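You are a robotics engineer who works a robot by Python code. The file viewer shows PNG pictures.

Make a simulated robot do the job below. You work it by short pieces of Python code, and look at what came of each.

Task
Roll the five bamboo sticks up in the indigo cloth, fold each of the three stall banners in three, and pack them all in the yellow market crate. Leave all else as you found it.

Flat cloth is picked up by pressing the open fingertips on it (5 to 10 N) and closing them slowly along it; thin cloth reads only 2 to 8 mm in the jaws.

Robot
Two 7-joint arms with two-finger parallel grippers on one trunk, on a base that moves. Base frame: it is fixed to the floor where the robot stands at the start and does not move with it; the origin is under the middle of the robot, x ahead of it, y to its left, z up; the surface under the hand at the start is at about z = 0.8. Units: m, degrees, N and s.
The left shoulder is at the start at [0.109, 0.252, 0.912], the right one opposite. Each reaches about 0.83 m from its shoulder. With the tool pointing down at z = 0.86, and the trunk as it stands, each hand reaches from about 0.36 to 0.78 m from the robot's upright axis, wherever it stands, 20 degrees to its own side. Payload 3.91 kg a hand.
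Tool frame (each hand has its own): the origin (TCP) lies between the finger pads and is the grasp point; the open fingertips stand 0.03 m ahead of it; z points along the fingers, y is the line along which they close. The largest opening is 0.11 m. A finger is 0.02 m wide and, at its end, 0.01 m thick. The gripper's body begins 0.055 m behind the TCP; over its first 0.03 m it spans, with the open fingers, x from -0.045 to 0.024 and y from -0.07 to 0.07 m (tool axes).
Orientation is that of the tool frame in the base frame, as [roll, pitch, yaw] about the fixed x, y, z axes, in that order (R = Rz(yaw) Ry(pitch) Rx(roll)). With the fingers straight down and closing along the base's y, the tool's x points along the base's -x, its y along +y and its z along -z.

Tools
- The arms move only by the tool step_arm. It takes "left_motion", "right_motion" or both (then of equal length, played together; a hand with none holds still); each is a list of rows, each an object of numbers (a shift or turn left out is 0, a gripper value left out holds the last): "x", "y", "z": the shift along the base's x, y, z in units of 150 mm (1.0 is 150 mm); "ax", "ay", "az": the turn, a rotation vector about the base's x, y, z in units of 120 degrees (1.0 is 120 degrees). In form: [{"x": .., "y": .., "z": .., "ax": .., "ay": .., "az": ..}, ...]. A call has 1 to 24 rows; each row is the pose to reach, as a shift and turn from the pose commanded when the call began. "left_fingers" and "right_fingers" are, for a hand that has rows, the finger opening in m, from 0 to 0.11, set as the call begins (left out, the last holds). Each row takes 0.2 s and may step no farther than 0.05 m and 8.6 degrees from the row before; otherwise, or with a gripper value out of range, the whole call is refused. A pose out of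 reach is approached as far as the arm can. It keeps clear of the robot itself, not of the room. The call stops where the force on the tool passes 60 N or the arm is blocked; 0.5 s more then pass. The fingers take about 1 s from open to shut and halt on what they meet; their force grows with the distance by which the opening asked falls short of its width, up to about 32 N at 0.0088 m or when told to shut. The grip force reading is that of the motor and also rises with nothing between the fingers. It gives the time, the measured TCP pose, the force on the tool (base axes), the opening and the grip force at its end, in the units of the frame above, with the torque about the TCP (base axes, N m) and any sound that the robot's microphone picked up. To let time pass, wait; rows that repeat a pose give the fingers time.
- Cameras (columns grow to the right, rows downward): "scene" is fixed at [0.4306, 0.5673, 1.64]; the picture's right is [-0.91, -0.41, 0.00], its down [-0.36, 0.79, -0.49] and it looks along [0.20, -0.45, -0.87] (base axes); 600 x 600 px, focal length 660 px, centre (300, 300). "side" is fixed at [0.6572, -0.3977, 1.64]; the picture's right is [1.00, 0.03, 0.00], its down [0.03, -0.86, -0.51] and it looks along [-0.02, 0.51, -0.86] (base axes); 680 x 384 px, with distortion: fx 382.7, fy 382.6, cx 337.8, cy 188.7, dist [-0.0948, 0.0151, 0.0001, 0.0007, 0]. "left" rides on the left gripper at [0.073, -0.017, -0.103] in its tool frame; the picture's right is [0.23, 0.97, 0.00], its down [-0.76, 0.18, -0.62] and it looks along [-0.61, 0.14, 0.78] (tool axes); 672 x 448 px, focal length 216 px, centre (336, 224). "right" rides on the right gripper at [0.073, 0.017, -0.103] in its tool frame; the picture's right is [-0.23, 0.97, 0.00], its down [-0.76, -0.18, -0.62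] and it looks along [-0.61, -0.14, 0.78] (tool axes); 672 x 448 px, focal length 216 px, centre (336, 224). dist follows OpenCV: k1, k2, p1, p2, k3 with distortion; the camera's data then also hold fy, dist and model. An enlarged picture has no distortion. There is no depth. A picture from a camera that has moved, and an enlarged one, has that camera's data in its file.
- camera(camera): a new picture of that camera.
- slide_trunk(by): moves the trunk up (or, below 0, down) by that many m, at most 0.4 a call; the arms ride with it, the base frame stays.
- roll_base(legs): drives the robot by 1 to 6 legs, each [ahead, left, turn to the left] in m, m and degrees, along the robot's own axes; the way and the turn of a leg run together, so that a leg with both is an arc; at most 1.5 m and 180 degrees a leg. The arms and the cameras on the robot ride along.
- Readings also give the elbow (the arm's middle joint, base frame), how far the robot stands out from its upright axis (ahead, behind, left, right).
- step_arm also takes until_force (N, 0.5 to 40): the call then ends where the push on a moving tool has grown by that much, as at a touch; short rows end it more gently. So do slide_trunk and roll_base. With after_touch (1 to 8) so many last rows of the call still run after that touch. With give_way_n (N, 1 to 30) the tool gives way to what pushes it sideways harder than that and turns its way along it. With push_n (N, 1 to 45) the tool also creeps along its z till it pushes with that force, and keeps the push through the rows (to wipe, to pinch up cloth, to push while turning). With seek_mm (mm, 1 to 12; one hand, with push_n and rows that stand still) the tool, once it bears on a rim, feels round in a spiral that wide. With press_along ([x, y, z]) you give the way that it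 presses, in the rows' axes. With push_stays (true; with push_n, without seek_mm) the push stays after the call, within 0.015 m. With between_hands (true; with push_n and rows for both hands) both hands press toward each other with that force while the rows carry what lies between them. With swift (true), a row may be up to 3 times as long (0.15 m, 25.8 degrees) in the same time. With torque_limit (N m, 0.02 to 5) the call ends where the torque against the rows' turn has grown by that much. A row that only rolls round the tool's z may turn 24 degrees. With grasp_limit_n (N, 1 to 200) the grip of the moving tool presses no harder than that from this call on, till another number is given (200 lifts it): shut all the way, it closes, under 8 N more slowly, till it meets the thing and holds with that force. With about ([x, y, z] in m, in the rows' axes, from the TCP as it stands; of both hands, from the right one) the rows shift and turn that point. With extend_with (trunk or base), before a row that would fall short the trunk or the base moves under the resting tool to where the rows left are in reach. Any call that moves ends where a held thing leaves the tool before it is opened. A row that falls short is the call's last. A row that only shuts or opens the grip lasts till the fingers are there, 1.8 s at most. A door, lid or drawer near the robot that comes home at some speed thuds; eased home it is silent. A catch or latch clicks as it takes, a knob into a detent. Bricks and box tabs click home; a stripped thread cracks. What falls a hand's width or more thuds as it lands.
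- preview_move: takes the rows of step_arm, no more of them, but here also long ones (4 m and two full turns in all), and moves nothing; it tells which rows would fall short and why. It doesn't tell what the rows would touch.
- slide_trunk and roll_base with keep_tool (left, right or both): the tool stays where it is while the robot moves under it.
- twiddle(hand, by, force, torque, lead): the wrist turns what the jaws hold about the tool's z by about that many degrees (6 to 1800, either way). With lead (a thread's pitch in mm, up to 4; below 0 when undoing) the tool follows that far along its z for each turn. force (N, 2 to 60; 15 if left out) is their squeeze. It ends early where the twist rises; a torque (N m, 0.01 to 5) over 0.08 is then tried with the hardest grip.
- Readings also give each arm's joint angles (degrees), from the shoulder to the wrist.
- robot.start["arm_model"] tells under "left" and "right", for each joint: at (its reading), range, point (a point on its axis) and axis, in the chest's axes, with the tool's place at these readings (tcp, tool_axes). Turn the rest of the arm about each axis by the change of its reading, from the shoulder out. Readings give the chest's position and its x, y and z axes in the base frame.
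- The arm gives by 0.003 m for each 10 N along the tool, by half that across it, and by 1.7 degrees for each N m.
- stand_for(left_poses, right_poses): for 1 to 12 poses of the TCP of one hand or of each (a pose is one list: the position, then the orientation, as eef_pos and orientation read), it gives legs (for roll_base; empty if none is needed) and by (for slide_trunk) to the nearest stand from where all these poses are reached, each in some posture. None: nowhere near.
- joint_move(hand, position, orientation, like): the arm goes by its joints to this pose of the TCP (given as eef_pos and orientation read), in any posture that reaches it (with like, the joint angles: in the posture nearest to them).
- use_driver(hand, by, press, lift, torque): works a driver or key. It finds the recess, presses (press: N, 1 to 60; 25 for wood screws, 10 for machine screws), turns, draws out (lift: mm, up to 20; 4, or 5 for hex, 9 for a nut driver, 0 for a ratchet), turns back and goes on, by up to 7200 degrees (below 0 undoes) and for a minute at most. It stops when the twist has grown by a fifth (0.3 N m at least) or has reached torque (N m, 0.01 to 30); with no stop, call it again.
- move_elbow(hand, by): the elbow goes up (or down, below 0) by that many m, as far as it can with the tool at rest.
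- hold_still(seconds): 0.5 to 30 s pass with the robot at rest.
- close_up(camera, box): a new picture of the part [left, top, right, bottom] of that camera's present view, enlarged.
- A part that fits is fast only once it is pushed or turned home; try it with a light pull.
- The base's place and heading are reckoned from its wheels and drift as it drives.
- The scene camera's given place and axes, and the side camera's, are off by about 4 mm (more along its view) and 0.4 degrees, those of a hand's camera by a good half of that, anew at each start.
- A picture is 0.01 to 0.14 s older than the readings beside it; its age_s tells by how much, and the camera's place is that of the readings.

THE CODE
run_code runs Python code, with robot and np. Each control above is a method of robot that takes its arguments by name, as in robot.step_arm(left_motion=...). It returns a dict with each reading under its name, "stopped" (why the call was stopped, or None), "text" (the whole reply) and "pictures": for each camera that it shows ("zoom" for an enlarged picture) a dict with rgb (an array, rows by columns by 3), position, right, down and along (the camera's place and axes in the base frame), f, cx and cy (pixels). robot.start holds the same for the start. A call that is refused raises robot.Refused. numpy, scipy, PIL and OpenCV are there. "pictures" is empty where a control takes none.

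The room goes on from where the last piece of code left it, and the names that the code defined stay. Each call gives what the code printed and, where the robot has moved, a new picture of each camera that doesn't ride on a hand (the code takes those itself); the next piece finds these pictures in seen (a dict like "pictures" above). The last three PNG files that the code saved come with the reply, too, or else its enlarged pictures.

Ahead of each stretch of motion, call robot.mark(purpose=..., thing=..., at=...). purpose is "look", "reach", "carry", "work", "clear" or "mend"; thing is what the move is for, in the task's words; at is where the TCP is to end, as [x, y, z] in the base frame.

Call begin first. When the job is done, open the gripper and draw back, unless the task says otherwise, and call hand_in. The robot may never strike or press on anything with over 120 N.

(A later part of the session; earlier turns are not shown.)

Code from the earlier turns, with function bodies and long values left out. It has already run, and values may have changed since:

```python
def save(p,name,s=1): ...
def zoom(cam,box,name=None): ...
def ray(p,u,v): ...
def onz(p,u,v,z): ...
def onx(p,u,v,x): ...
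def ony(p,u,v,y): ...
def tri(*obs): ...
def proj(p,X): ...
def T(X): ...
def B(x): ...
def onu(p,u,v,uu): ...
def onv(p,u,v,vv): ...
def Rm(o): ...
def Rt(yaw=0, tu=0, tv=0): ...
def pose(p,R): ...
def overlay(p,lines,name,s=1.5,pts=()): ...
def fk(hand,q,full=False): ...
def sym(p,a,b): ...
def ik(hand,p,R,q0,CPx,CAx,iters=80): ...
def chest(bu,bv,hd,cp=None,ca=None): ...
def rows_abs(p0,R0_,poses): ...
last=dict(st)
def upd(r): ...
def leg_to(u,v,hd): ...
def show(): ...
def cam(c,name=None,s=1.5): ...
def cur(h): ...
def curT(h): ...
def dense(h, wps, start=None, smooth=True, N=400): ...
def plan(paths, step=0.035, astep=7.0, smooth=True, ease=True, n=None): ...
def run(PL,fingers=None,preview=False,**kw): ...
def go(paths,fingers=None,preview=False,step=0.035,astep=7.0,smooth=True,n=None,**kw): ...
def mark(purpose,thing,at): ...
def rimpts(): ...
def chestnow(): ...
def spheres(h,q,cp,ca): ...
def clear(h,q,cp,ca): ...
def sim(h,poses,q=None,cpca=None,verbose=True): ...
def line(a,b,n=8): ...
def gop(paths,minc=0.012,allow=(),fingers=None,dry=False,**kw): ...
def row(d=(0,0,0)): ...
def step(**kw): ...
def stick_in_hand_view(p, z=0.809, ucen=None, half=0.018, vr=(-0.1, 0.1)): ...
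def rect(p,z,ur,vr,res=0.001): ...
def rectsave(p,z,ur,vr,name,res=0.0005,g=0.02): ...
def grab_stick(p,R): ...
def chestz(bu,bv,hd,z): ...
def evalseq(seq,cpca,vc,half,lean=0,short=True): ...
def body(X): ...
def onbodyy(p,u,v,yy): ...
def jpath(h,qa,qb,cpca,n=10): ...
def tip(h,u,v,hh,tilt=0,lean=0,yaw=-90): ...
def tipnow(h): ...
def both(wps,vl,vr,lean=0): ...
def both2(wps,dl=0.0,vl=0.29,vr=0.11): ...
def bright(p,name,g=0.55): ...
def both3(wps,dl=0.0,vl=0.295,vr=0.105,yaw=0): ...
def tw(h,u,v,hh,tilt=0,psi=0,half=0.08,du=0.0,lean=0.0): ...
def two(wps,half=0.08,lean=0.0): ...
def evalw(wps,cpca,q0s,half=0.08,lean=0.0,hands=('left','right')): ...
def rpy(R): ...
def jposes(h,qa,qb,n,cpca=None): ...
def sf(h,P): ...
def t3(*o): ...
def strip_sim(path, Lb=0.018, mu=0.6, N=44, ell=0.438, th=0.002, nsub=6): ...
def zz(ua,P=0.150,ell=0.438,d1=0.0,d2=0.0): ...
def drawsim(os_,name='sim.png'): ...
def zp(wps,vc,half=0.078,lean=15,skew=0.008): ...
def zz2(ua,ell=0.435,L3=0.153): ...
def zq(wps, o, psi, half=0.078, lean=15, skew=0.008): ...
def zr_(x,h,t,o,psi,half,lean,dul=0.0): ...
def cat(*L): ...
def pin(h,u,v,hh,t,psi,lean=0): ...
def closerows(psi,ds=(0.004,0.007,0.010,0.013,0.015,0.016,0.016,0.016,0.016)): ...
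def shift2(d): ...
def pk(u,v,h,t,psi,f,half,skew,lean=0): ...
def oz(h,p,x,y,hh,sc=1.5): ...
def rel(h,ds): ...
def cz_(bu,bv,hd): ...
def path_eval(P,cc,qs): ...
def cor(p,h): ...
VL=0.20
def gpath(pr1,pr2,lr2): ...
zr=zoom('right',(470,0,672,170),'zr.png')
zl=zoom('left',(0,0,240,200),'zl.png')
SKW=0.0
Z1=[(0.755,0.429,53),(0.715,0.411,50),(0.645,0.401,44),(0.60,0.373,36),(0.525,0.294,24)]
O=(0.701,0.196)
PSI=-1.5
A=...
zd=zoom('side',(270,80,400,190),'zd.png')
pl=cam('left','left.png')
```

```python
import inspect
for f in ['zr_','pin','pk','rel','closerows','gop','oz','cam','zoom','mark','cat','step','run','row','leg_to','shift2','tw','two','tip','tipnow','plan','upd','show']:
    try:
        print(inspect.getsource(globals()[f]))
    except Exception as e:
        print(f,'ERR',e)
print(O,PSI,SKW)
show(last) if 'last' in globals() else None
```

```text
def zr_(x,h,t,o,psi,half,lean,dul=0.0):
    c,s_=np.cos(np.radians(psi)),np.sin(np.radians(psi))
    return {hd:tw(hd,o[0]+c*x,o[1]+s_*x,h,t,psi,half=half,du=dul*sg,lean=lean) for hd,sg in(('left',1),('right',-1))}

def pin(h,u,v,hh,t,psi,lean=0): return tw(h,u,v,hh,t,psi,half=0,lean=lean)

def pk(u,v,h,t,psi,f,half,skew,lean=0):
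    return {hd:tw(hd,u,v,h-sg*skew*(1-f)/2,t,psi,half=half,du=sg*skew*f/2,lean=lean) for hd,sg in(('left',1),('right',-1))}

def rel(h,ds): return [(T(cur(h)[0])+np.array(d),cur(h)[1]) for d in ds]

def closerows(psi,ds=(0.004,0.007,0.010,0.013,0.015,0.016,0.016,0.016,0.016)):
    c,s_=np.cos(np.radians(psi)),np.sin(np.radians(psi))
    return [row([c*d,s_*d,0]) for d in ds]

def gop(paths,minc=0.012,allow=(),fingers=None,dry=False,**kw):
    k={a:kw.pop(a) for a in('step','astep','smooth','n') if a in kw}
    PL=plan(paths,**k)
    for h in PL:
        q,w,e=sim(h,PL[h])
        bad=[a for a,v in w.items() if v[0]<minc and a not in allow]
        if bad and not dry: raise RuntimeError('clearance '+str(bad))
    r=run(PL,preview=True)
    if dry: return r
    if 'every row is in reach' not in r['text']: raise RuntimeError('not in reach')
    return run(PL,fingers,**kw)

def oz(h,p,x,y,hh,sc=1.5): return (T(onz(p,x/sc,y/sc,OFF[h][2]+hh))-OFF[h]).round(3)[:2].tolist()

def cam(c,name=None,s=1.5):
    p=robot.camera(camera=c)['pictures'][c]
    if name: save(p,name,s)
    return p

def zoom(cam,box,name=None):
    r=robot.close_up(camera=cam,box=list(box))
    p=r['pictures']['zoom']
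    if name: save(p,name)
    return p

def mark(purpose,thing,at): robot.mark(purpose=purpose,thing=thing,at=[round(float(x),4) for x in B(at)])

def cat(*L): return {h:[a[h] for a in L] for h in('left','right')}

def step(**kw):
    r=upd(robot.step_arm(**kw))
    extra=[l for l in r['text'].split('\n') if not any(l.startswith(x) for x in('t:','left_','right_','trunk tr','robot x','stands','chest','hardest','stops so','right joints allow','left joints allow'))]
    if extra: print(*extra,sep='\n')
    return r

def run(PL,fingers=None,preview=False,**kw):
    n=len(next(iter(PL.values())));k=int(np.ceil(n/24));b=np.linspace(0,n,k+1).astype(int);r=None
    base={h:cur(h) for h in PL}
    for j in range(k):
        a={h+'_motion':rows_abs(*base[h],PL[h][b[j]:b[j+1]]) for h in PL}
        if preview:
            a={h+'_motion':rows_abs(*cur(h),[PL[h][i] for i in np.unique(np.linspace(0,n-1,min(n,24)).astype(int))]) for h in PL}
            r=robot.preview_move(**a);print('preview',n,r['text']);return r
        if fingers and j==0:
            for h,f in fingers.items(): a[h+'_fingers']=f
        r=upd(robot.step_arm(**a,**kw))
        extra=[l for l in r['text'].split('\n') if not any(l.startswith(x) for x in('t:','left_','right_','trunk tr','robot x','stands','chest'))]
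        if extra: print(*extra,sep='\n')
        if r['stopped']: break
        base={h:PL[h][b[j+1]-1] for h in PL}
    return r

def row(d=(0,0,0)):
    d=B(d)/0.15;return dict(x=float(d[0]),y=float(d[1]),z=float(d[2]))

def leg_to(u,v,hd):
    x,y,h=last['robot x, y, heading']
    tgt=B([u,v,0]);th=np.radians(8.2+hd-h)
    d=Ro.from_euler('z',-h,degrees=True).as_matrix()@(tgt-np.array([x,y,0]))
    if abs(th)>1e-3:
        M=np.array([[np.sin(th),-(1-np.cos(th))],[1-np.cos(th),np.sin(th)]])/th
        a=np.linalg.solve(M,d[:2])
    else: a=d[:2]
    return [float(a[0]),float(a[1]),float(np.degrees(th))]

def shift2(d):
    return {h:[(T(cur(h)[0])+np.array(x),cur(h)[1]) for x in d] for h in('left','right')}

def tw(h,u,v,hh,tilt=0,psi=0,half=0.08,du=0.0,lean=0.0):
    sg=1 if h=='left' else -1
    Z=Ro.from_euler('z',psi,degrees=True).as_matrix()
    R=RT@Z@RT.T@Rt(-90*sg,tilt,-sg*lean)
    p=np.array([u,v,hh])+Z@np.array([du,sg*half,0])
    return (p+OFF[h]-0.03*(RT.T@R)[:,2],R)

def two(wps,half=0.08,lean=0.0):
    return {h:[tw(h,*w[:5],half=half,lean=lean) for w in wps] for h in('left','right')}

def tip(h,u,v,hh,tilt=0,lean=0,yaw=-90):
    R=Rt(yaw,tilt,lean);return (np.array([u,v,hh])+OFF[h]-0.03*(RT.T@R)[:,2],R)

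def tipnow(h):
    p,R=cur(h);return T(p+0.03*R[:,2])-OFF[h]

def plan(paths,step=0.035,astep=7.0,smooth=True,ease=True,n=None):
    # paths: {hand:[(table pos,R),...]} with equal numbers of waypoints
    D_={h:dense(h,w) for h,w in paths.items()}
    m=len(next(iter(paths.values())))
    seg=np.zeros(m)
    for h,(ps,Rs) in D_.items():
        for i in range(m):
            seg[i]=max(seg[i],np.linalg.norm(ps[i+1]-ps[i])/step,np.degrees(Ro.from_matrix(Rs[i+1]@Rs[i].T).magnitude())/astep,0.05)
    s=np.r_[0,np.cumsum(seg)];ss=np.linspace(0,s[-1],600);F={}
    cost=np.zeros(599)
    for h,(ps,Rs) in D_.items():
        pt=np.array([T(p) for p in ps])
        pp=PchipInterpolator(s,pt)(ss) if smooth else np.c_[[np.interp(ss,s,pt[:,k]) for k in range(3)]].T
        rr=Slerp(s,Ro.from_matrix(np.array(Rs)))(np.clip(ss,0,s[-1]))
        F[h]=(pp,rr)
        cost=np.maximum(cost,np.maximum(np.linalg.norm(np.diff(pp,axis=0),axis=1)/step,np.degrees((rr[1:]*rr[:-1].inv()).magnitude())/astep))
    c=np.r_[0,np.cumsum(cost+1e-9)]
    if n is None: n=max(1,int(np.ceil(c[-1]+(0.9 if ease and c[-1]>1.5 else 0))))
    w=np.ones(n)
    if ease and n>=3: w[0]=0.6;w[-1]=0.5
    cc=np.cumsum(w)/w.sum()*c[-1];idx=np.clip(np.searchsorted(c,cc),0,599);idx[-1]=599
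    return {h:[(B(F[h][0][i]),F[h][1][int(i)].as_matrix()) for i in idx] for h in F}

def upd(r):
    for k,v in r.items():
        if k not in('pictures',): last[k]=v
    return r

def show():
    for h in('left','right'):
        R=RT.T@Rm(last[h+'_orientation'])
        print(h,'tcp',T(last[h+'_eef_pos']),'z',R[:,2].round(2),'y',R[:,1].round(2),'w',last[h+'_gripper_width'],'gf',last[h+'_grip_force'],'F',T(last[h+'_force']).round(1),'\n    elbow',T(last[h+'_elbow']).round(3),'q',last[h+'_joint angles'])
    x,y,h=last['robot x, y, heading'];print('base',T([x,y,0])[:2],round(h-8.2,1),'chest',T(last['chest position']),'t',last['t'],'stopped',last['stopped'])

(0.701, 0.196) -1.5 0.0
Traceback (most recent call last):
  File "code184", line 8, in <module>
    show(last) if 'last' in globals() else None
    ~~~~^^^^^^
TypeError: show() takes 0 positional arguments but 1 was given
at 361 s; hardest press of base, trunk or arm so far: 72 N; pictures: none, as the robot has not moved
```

```python
show()
ps=cam('scene','scene.png',1.5); pd=cam('side','side.png',1.5); pl=cam('left','l.png')
for h in('left','right'): print(h,tipnow(h))
```

```text
left tcp [0.5657 0.2851 0.8422] z [ 0.58 -0.27 -0.77] y [ 0.79 -0.02  0.61] w 0.0018 gf 31.9 F [1.3 0.5 0.8] 
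    elbow [0.324 0.614 1.023] q [83.9, 52.9, -81.4, 123.1, 32.3, -59.2, -17.0]
right tcp [0.5564 0.1144 0.8466] z [ 0.6   0.24 -0.76] y [-0.79  0.02 -0.61] w 0.0021 gf 24.1 F [-0.1  0.1  0.2] 
    elbow [ 0.423 -0.239  1.015] q [93.6, 22.8, -92.7, 113.5, 27.3, -75.4, 3.7]
base [0.0658 0.1141] 0.0 chest [0.1135 0.1151 1.1487] t 360.9 stopped None
left [0.5791 0.2769 0.0197]
right [0.5744 0.1217 0.0201]
at 361 s; hardest press of base, trunk or arm so far: 72 N; pictures: scene.png, side.png, l.png
```

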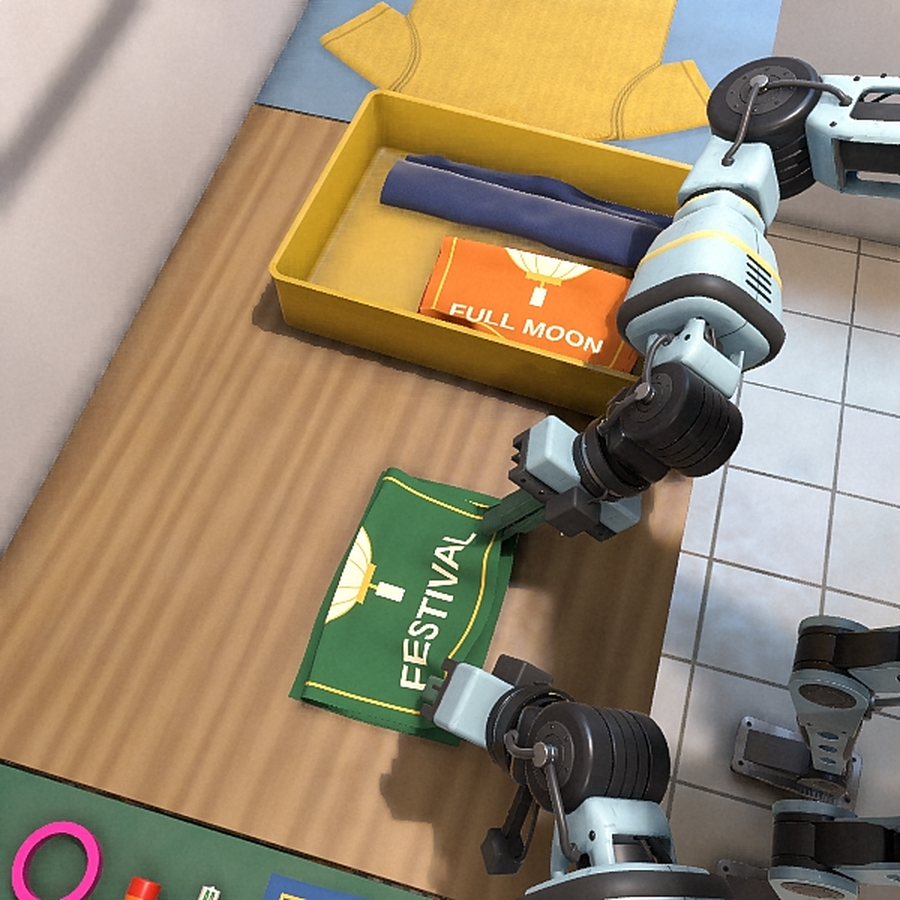

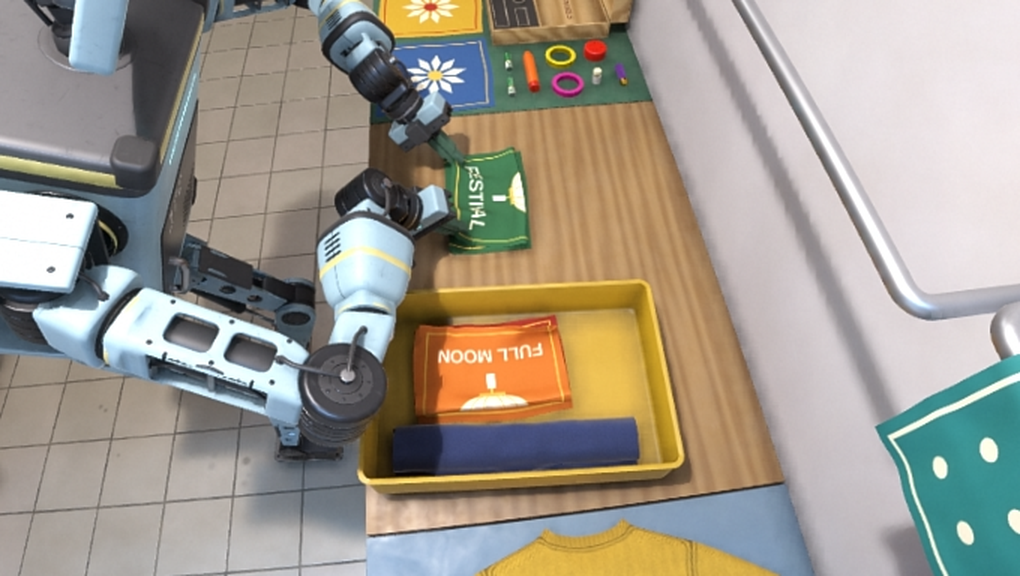

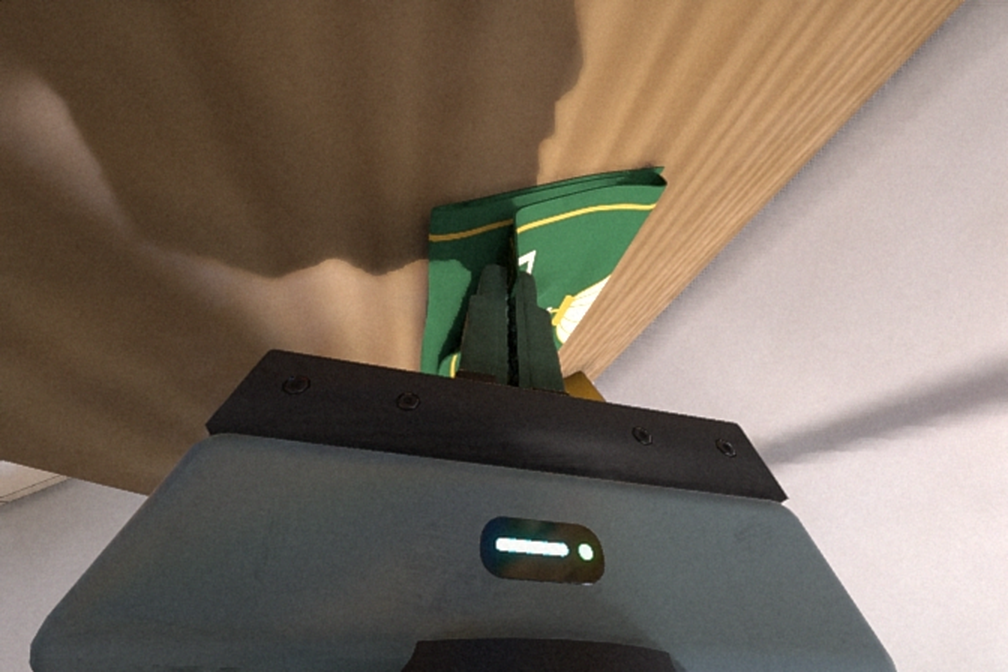

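```python
A=cat(zr_(-0.140,0.038,34,O,PSI,0.079,13),zr_(-0.146,0.052,20,O,PSI,0.076,7),zr_(-0.132,0.042,5,O,PSI,0.073,1))
mark('clear','green stall banner',A['right'][-1][0])
r=gop(A,step=0.014,astep=6,fingers={'left':0.04,'right':0.04},grasp_limit_n=200)
show()
pl=cam('left','l.png');pr=cam('right','r.png');ps=cam('scene','scene.png',1.5)
```

```text
sim left err 0.0 lim 18 j 4 q [ 98.  37. -80. 104.  72. -89. -26.] elbow [0.402 0.545 1.057] {'crate': (0.306, 'wrist'), 'table': (0.083, 'cam'), 'wall': (0.389, 'wrist'), 'banner': (0.221, 'wrist'), 'rail': (0.344, 'wrist')}
 sim right err 0.0 lim 23 j 6 q [101.  11. -83.  90.  70. -92. -11.] elbow [ 0.452 -0.17   1.053] {'crate': (0.039, 'cam'), 'table': (0.087, 'cam'), 'wall': (0.397, 'wrist'), 'banner': (0.228, 'wrist'), 'rail': (0.347, 'wrist')}
preview 8 every row is in reach
left joints allow a turn about the tool's z of: [150.0, -210.0]
right joints allow a turn about the tool's z of: [200.0, -160.0]
hardest press of base, trunk or arm so far: 72 N
stops so far: 1
left tcp [0.572  0.273  0.8715] z [ 0.1  -0.03 -1.  ] y [ 1.   -0.03  0.1 ] w 0.0399 gf 0.1 F [0.1 0.3 0.1] 
    elbow [0.402 0.546 1.057] q [98.7, 37.6, -80.6, 104.8, 71.6, -88.4, -25.8]
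right tcp [0.5642 0.1258 0.8755] z [ 0.09  0.02 -1.  ] y [-1.    0.03 -0.09] w 0.0399 gf 0.0 F [-0.2 -0.1  0.2] 
    elbow [ 0.452 -0.172  1.051] q [100.6, 11.1, -82.7, 90.2, 69.5, -91.5, -11.1]
base [0.0657 0.1141] 0.0 chest [0.1136 0.1151 1.148 ] t 363.2 stopped None
at 363 s; hardest press of base, trunk or arm so far: 72 N; pictures: scene, side, l.png, r.png, scene.png
```

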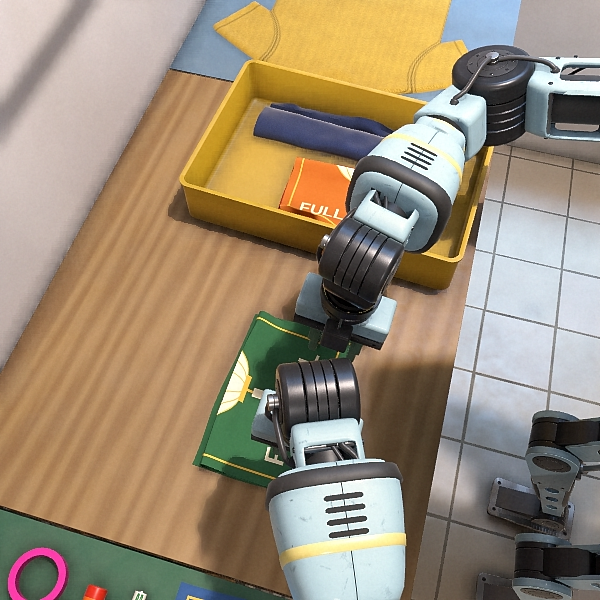

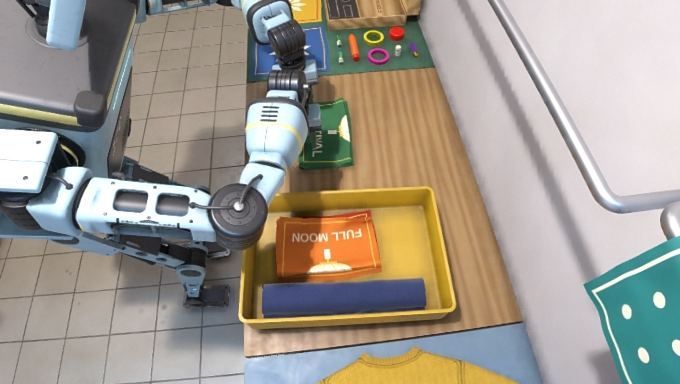

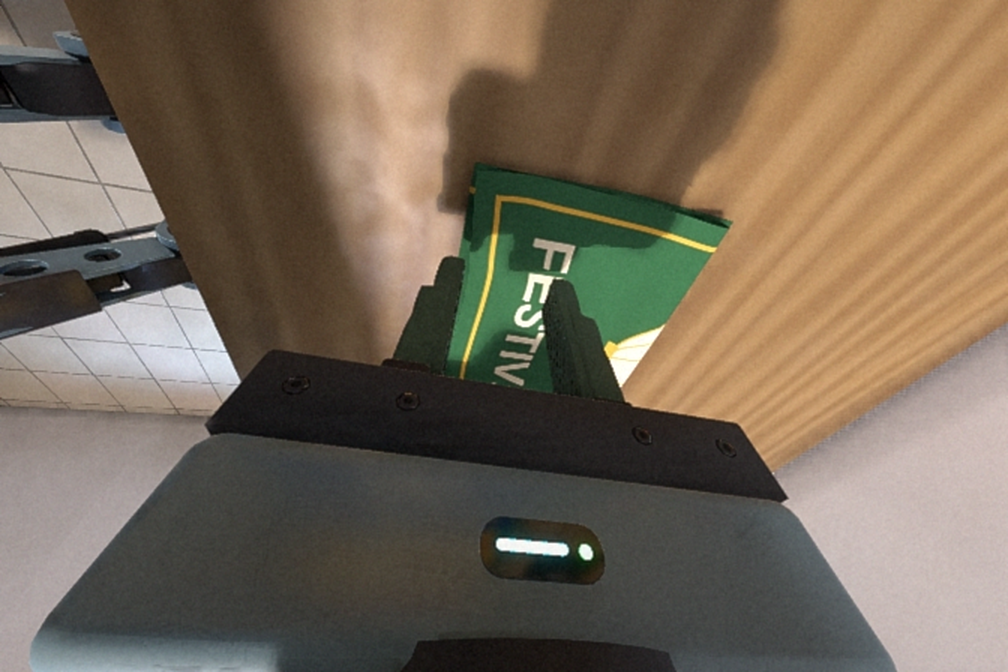

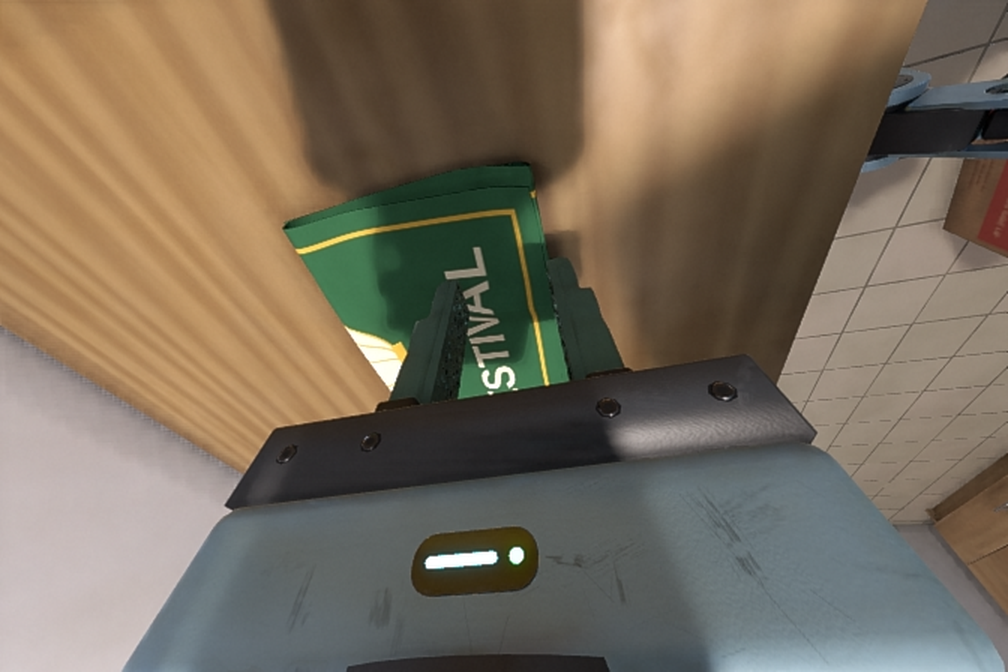

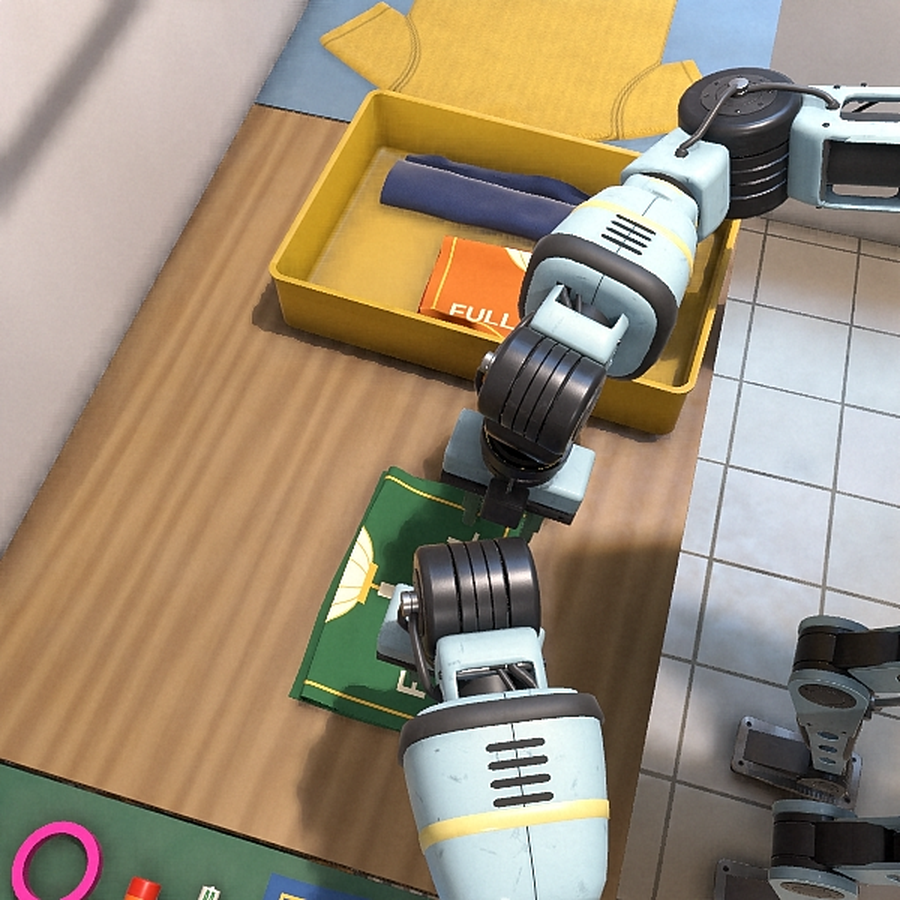

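```python
zl=zoom('left',(270,95,390,255),'zl.png');zr=zoom('right',(290,95,410,255),'zr.png')
print(zl['rgb'].shape)
for x,y in[(474,164),(468,200),(461,245),(452,330),(732,222),(660,335)]: print('L',x,y,oz('left',pl,x,y,0.008))
for x,y in[(530,163),(538,200),(547,250),(560,340),(284,228),(350,330)]: print('R',x,y,oz('right',pr,x,y,0.008))
for h in('left','right'): print(h,tipnow(h))
```

```text
(448, 672, 3)
L 474 164 [0.552, 0.313]
L 468 200 [0.551, 0.297]
L 461 245 [0.551, 0.273]
L 452 330 [0.552, 0.215]
L 732 222 [0.694, 0.311]
L 660 335 [0.696, 0.229]
R 530 163 [0.546, 0.087]
R 538 200 [0.546, 0.103]
R 547 250 [0.546, 0.13]
R 560 340 [0.549, 0.196]
R 284 228 [0.684, 0.086]
R 350 330 [0.689, 0.16]
left [0.5708 0.2723 0.0421]
right [0.567  0.1265 0.042 ]
at 363 s; hardest press of base, trunk or arm so far: 72 N; pictures: zl.png, zr.png
```

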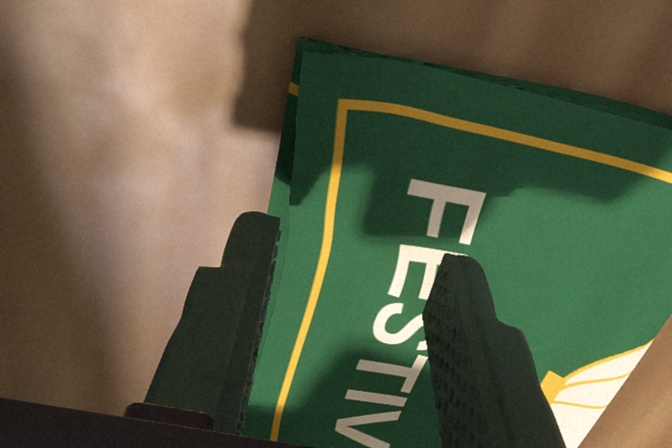

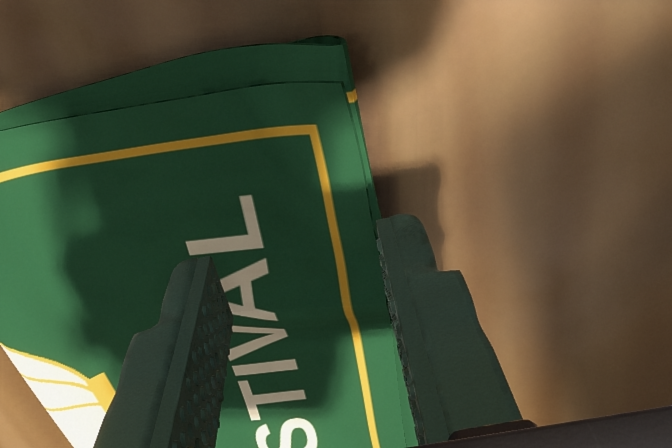

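```python
for hh in(0.005,0.010):
    print([oz('left',zl,x,y,hh,1) for x,y in[(268,205),(275,170),(288,95)]],[oz('right',zr,x,y,hh,1) for x,y in[(379,215),(371,165),(358,95)]])
UL,UR=0.567,0.562
A={'left':[pin('left',UL,0.271,0.018,4.5,-1.5),pin('left',UL,0.271,0.005,4.5,-1.5)],
   'right':[pin('right',UR,0.128,0.018,4.5,-1.5),pin('right',UR,0.128,0.005,4.5,-1.5)]}
mark('reach','green stall banner',A['right'][-1][0])
r=gop(A,step=0.012)
r=step(left_motion=[row()]*4,right_motion=[row()]*4,push_n=7)
show()
for h in('left','right'): print(h,tipnow(h))
zl=zoom('left',(240,120,440,254),'zl.png');zr=zoom('right',(240,120,440,254),'zr.png')
```

```text
[[0.55, 0.268], [0.551, 0.279], [0.552, 0.299]] [[0.547, 0.136], [0.546, 0.121], [0.546, 0.101]]
[[0.55, 0.27], [0.551, 0.281], [0.551, 0.301]] [[0.546, 0.134], [0.546, 0.119], [0.546, 0.1]]
 sim left err 0.0001 lim 27 j 6 q [ 96.  36. -83. 103.  69. -86. -26.] elbow [0.401 0.539 1.042] {'crate': (0.285, 'wrist'), 'table': (0.116, 'cam'), 'wall': (0.391, 'wrist'), 'banner': (0.224, 'wrist'), 'rail': (0.35, 'wrist')}
 sim right err 0.0001 lim 24 j 6 q [ 98.  10. -85.  88.  67. -90. -12.] elbow [ 0.447 -0.165  1.035] {'crate': (0.09, 'cam'), 'table': (0.12, 'cam'), 'wall': (0.399, 'wrist'), 'banner': (0.231, 'wrist'), 'rail': (0.352, 'wrist')}
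preview 5 every row is in reach
left joints allow a turn about the tool's z of: [150.0, -220.0]
right joints allow a turn about the tool's z of: [200.0, -160.0]
hardest press of base, trunk or arm so far: 72 N
stops so far: 1
left tcp [0.5687 0.2716 0.8308] z [ 0.07  0.01 -1.  ] y [ 1.   -0.03  0.07] w 0.0402 gf 0.9 F [-2.   2.7  9.7] 
    elbow [0.402 0.537 1.039] q [95.4, 35.7, -82.9, 101.6, 68.4, -86.8, -26.4]
right tcp [0.56   0.1283 0.8347] z [ 0.07 -0.   -1.  ] y [-1.    0.02 -0.07] w 0.0396 gf 0.1 F [ 1.5 -1.   5.9] 
    elbow [ 0.446 -0.162  1.032] q [97.3, 9.5, -85.2, 86.7, 67.0, -89.6, -12.5]
base [0.0658 0.1141] 0.0 chest [0.1126 0.115  1.1482] t 365.7 stopped None
left [0.5669 0.2718 0.0014]
right [0.5622 0.1282 0.0012]
at 366 s; hardest press of base, trunk or arm so far: 72 N; pictures: scene, side, zl.png, zr.png
```

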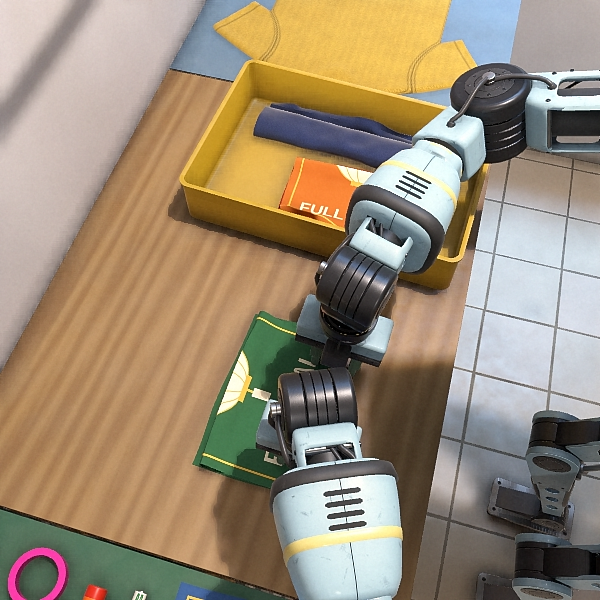

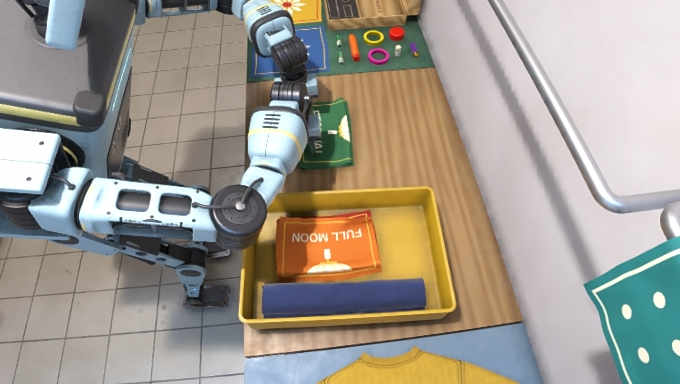

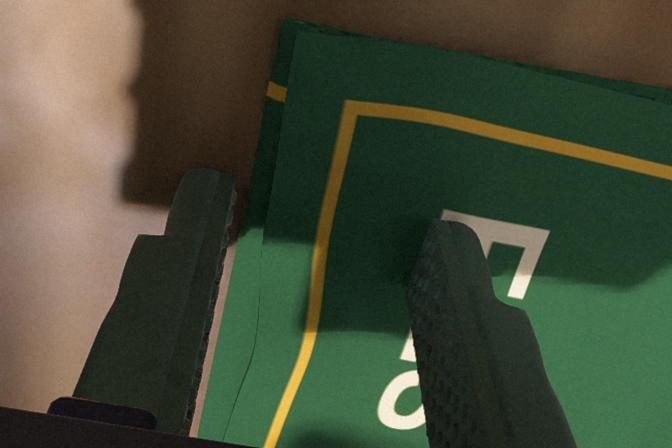

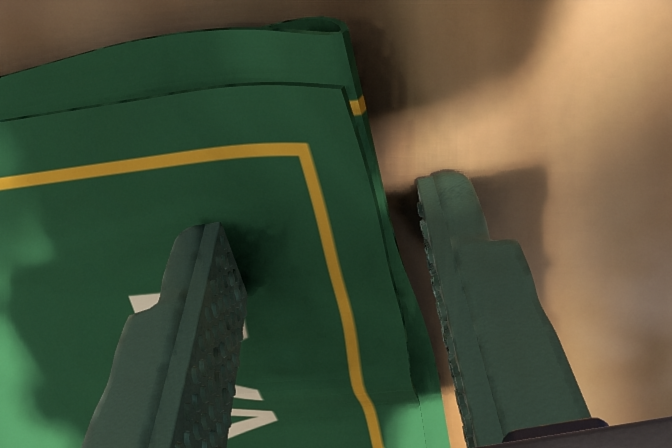

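```python
cr=closerows(-1.5,(0.005,0.008,0.011,0.014,0.017,0.019,0.019,0.019,0.019))
r=step(left_motion=cr,right_motion=cr,left_fingers=0,right_fingers=0,grasp_limit_n=18,push_n=7)
show()
for h in('left','right'): print(h,tipnow(h))
zl=zoom('left',(240,100,440,254),'zl.png');zr=zoom('right',(240,100,440,254),'zr.png')
```

```text
left tcp [0.5878 0.2694 0.8309] z [ 0.08  0.   -1.  ] y [ 1.   -0.03  0.08] w 0.0087 gf 18.1 F [-0.6 -0.7  7.6] 
    elbow [0.407 0.528 1.039] q [95.8, 34.0, -82.4, 97.3, 68.3, -86.0, -28.8]
right tcp [0.5781 0.1294 0.836 ] z [ 0.08 -0.01 -1.  ] y [-1.    0.02 -0.08] w 0.0045 gf 20.7 F [-1.6  2.9  9.1] 
    elbow [ 0.448 -0.156  1.035] q [97.9, 8.3, -84.7, 82.4, 66.9, -88.9, -15.5]
base [0.0658 0.1141] 0.0 chest [0.1124 0.1151 1.1482] t 367.8 stopped None
left [0.5863 0.2695 0.0015]
right [0.5805 0.1292 0.0025]
at 368 s; hardest press of base, trunk or arm so far: 72 N; pictures: scene, side, zl.png, zr.png
```

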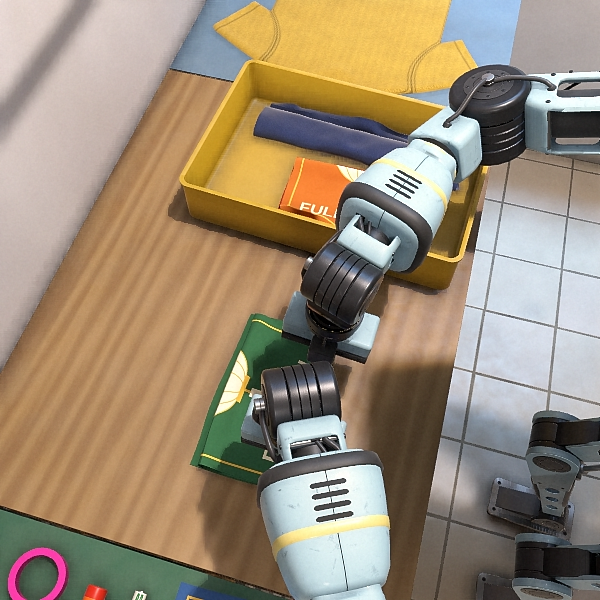

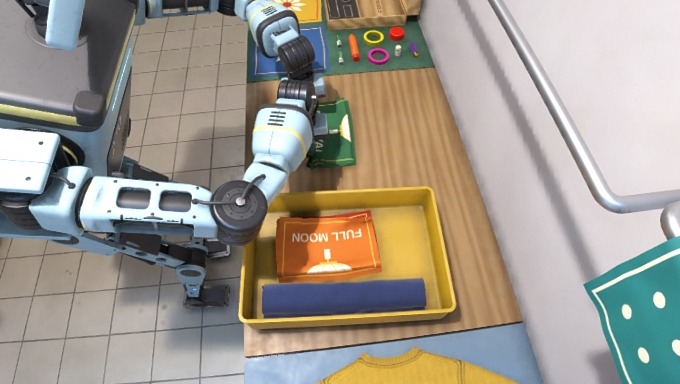

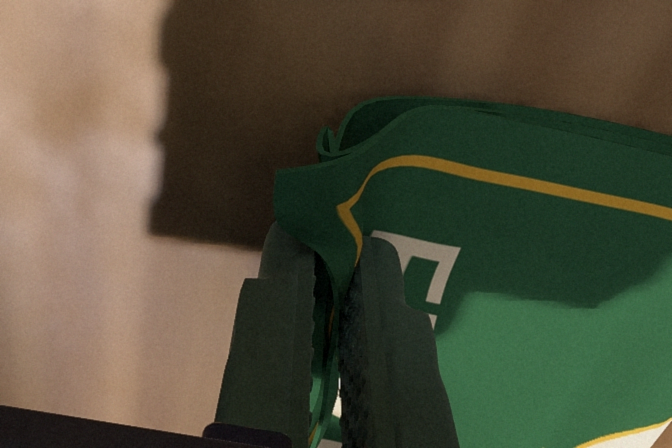

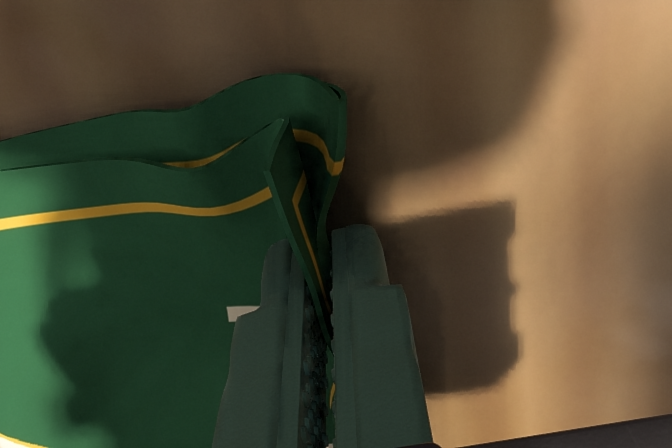

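```python
HF,SK=0.0705,0.002
A=cat(pk(0.588,0.199,0.024,5,-1.5,0.9,HF,SK),pk(0.598,0.198,0.058,6,-2,0.7,HF,SK))
mark('carry','green stall banner',pk(0.60,-0.089,0.034,0,-90,1,HF,SK)['right'][0])
r=gop(A,step=0.014)
show()
zl=zoom('left',(200,80,500,280),'zl.png');zr=zoom('right',(180,80,480,280),'zr.png');zs=zoom('side',(260,70,400,190),'zs.png')
```

```text
sim left err 0.0001 lim 25 j 6 q [101.  34. -80.  98.  72. -90. -30.] elbow [0.414 0.528 1.065] {'crate': (0.285, 'wrist'), 'table': (0.119, 'cam'), 'wall': (0.363, 'wrist'), 'banner': (0.192, 'wrist'), 'rail': (0.315, 'wrist')}
 sim right err 0.0001 lim 22 j 6 q [103.   8. -82.  83.  70. -93. -15.] elbow [ 0.455 -0.157  1.064] {'crate': (0.093, 'elbow'), 'table': (0.124, 'cam'), 'wall': (0.373, 'wrist'), 'banner': (0.202, 'wrist'), 'rail': (0.319, 'wrist')}
preview 6 every row is in reach
left joints allow a turn about the tool's z of: [140.0, -210.0]
right joints allow a turn about the tool's z of: [200.0, -160.0]
hardest press of base, trunk or arm so far: 72 N
stops so far: 1
left tcp [0.6023 0.2701 0.8833] z [ 0.1 -0.  -1. ] y [ 0.99 -0.03  0.1 ] w 0.0069 gf 22.8 F [ 0.1 -0.2 -0.1] 
    elbow [0.415 0.528 1.062] q [100.2, 33.9, -79.2, 97.7, 71.9, -90.5, -30.0]
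right tcp [0.5934 0.1258 0.8877] z [ 0.1 -0.  -1. ] y [-0.99  0.03 -0.1 ] w 0.003 gf 18.7 F [-0.3  0.8  0.1] 
    elbow [ 0.455 -0.159  1.06 ] q [102.0, 8.7, -81.2, 83.1, 69.4, -92.9, -15.8]
base [0.0658 0.1141] 0.0 chest [0.1137 0.1151 1.148 ] t 369.8 stopped None
at 370 s; hardest press of base, trunk or arm so far: 72 N; pictures: scene, side, zl.png, zr.png, zs.png
```

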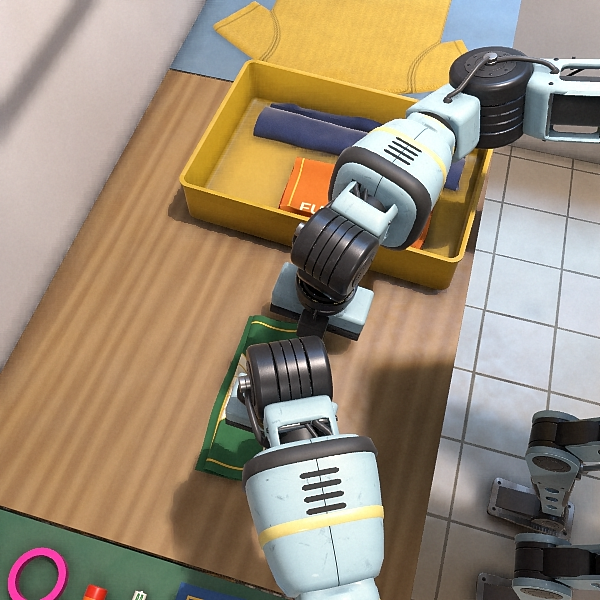

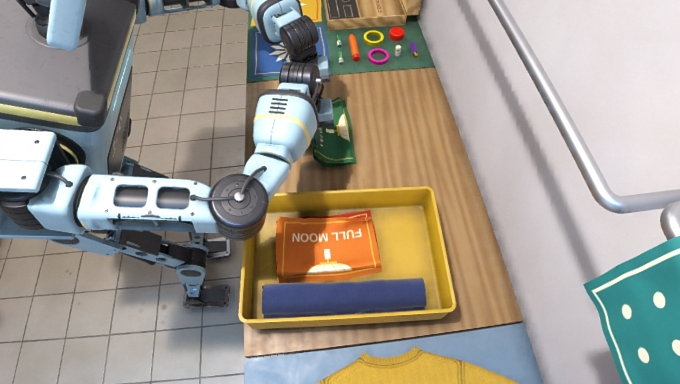

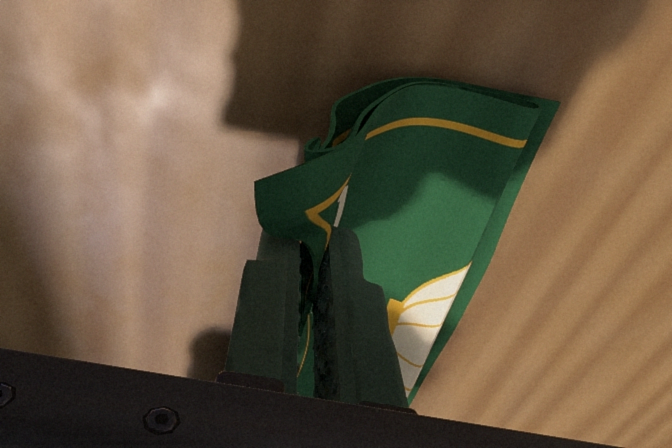

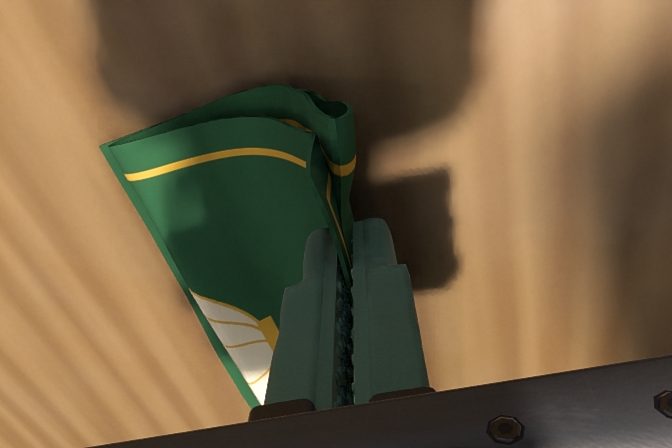

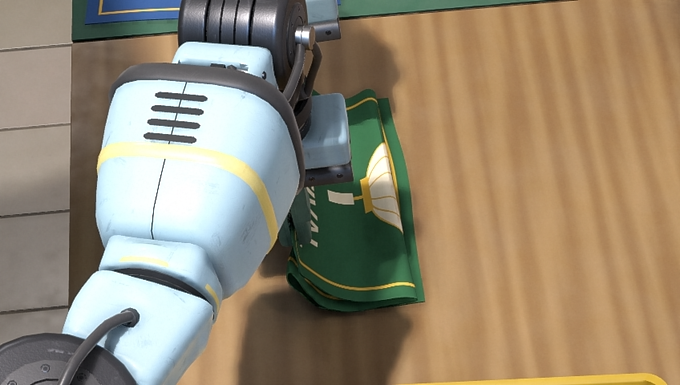

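```python
A=cat(pk(0.615,0.192,0.13,9,-5,0.2,HF,SK),pk(0.60,0.165,0.245,12,-16,0,HF,SK))
r=gop(A)
show()
if not r['stopped'] and min(last['left_gripper_width'],last['right_gripper_width'])>0.0023:
    r=upd(robot.roll_base(legs=[leg_to(0.10,-0.025,-22)]))
    show()
    A=cat(pk(0.595,-0.225,0.22,8,-70,0,HF,SK),pk(0.595,-0.252,0.195,5,-90,0,HF,SK))
    gop(A,dry=True)
ps=cam('scene','scene.png',1.5)
```

```text
sim left err 0.0 lim 13 j 6 q [ 117.   28.  -71.   94.   83. -102.  -42.] elbow [0.438 0.499 1.154] {'crate': (0.318, 'wrist'), 'table': (0.182, 'cam'), 'wall': (0.353, 'wrist'), 'banner': (0.18, 'wrist'), 'rail': (0.221, 'wrist')}
 sim right err 0.0 lim 4 j 6 q [ 118.   11.  -70.   91.   79. -111.    3.] elbow [ 0.463 -0.171  1.158] {'crate': (0.126, 'elbow'), 'table': (0.187, 'cam'), 'wall': (0.368, 'wrist'), 'banner': (0.195, 'wrist'), 'rail': (0.254, 'wrist')}
preview 7 every row is in reach
left joints allow a turn about the tool's z of: [130.0, -210.0]
right joints allow a turn about the tool's z of: [170.0, -170.0]
hardest press of base, trunk or arm so far: 72 N
stops so far: 1
left tcp [0.6173 0.235  1.0724] z [ 0.2  -0.06 -0.98] y [ 0.94 -0.26  0.2 ] w 0.0069 gf 22.6 F [0.3 0.3 0.1] 
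    elbow [0.438 0.501 1.157] q [117.6, 28.4, -71.4, 94.4, 83.5, -101.3, -41.4]
right tcp [0.5744 0.0987 1.0781] z [ 0.2  -0.06 -0.98] y [-0.94  0.27 -0.21] w 0.003 gf 18.7 F [-0.1 -0.1  0.1] 
    elbow [ 0.457 -0.182  1.201] q [126.2, 12.7, -81.0, 91.5, 87.7, -101.9, 4.2]
base [0.0658 0.1141] 0.0 chest [0.1134 0.1154 1.1496] t 371.8 stopped None
left tcp [ 0.656  -0.1142  1.0721] z [ 0.16 -0.13 -0.98] y [ 0.78 -0.6   0.21] w 0.0051 gf 16.3 F [ 0.7 -0.   0. ] 
    elbow [0.585 0.2   1.156] q [117.5, 28.7, -71.2, 94.6, 83.5, -101.0, -41.8]
right tcp [ 0.566  -0.2253  1.0783] z [ 0.17 -0.13 -0.98] y [-0.77  0.6  -0.21] w 0.0027 gf 18.0 F [0.  0.1 0.2] 
    elbow [ 0.353 -0.443  1.201] q [126.2, 12.7, -81.0, 91.5, 87.7, -101.9, 4.2]
base [ 0.1002 -0.0239] -21.4 chest [ 0.1432 -0.0411  1.1496] t 374.3 stopped None
 sim left err 0.0 lim 14 j 6 q [ 118.    2.  -77.   55.   85.  -97. -106.] elbow [0.556 0.048 1.154] {'crate': (0.22, 'elbow'), 'table': (0.284, 'elbow'), 'wall': (0.236, 'cam'), 'banner': (0.063, 'cam'), 'rail': (0.158, 'wrist')}
 sim right err 0.0001 lim 10 j 6 q [ 121.   19.  -82.   98.   93. -103.   58.] elbow [ 0.339 -0.475  1.17 ] {'crate': (0.235, 'cam'), 'table': (0.305, 'elbow'), 'wall': (0.415, 'wrist'), 'banner': (0.242, 'wrist'), 'rail': (0.267, 'wrist')}
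preview 9 every row is in reach
at 375 s; hardest press of base, trunk or arm so far: 72 N; pictures: scene, side, scene.png
```

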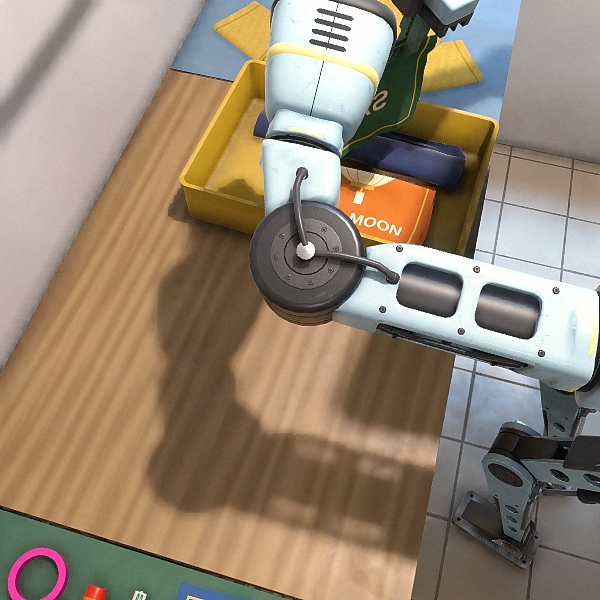

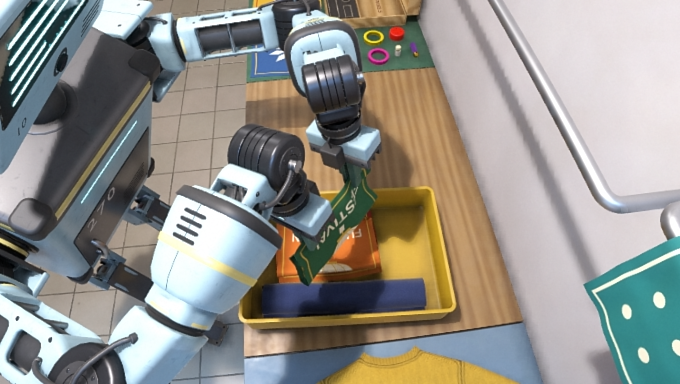

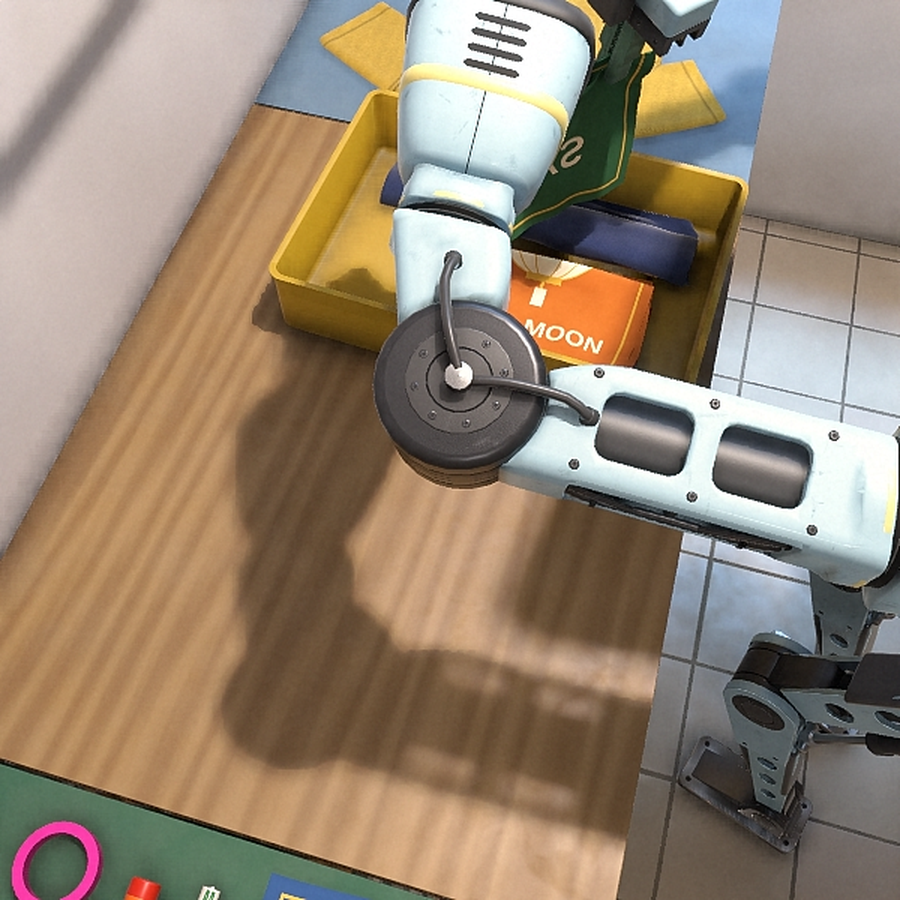

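```python
A=cat(pk(0.595,-0.225,0.225,8,-70,0,HF,SK),pk(0.595,-0.250,0.195,5,-90,0,HF,SK))
r=gop(A)
show()
pl=cam('left','l.png');pr=cam('right','r.png');zs=zoom('side',(230,170,470,335),'zs.png')
```

```text
sim left err 0.0 lim 14 j 6 q [ 117.    3.  -77.   56.   85.  -97. -106.] elbow [0.558 0.051 1.154] {'crate': (0.22, 'elbow'), 'table': (0.284, 'elbow'), 'wall': (0.236, 'cam'), 'banner': (0.063, 'cam'), 'rail': (0.156, 'wrist')}
 sim right err 0.0001 lim 10 j 6 q [ 121.   19.  -82.   98.   93. -103.   58.] elbow [ 0.34  -0.473  1.171] {'crate': (0.235, 'cam'), 'table': (0.305, 'elbow'), 'wall': (0.415, 'wrist'), 'banner': (0.242, 'wrist'), 'rail': (0.267, 'wrist')}
preview 9 every row is in reach
left joints allow a turn about the tool's z of: [60.0, -280.0]
right joints allow a turn about the tool's z of: [110.0, -230.0]
hardest press of base, trunk or arm so far: 72 N
stops so far: 1
left tcp [ 0.6696 -0.2481  1.0241] z [ 0.   -0.09 -1.  ] y [ 0.   -1.    0.09] w 0.0048 gf 15.9 F [0.4 0.4 0. ] 
    elbow [0.557 0.05  1.152] q [117.0, 2.4, -75.5, 55.4, 83.6, -97.3, -105.8]
right tcp [ 0.5241 -0.2477  1.0299] z [-0.   -0.09 -1.  ] y [-0.    1.   -0.09] w 0.0027 gf 18.5 F [-0.2  0.1  0.2] 
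    elbow [ 0.337 -0.473  1.189] q [124.4, 18.6, -86.6, 97.5, 95.7, -99.4, 57.3]
base [ 0.1002 -0.024 ] -21.4 chest [ 0.1429 -0.0414  1.1501] t 378.0 stopped None
at 379 s; hardest press of base, trunk or arm so far: 72 N; pictures: scene, side, l.png, r.png, zs.png
```

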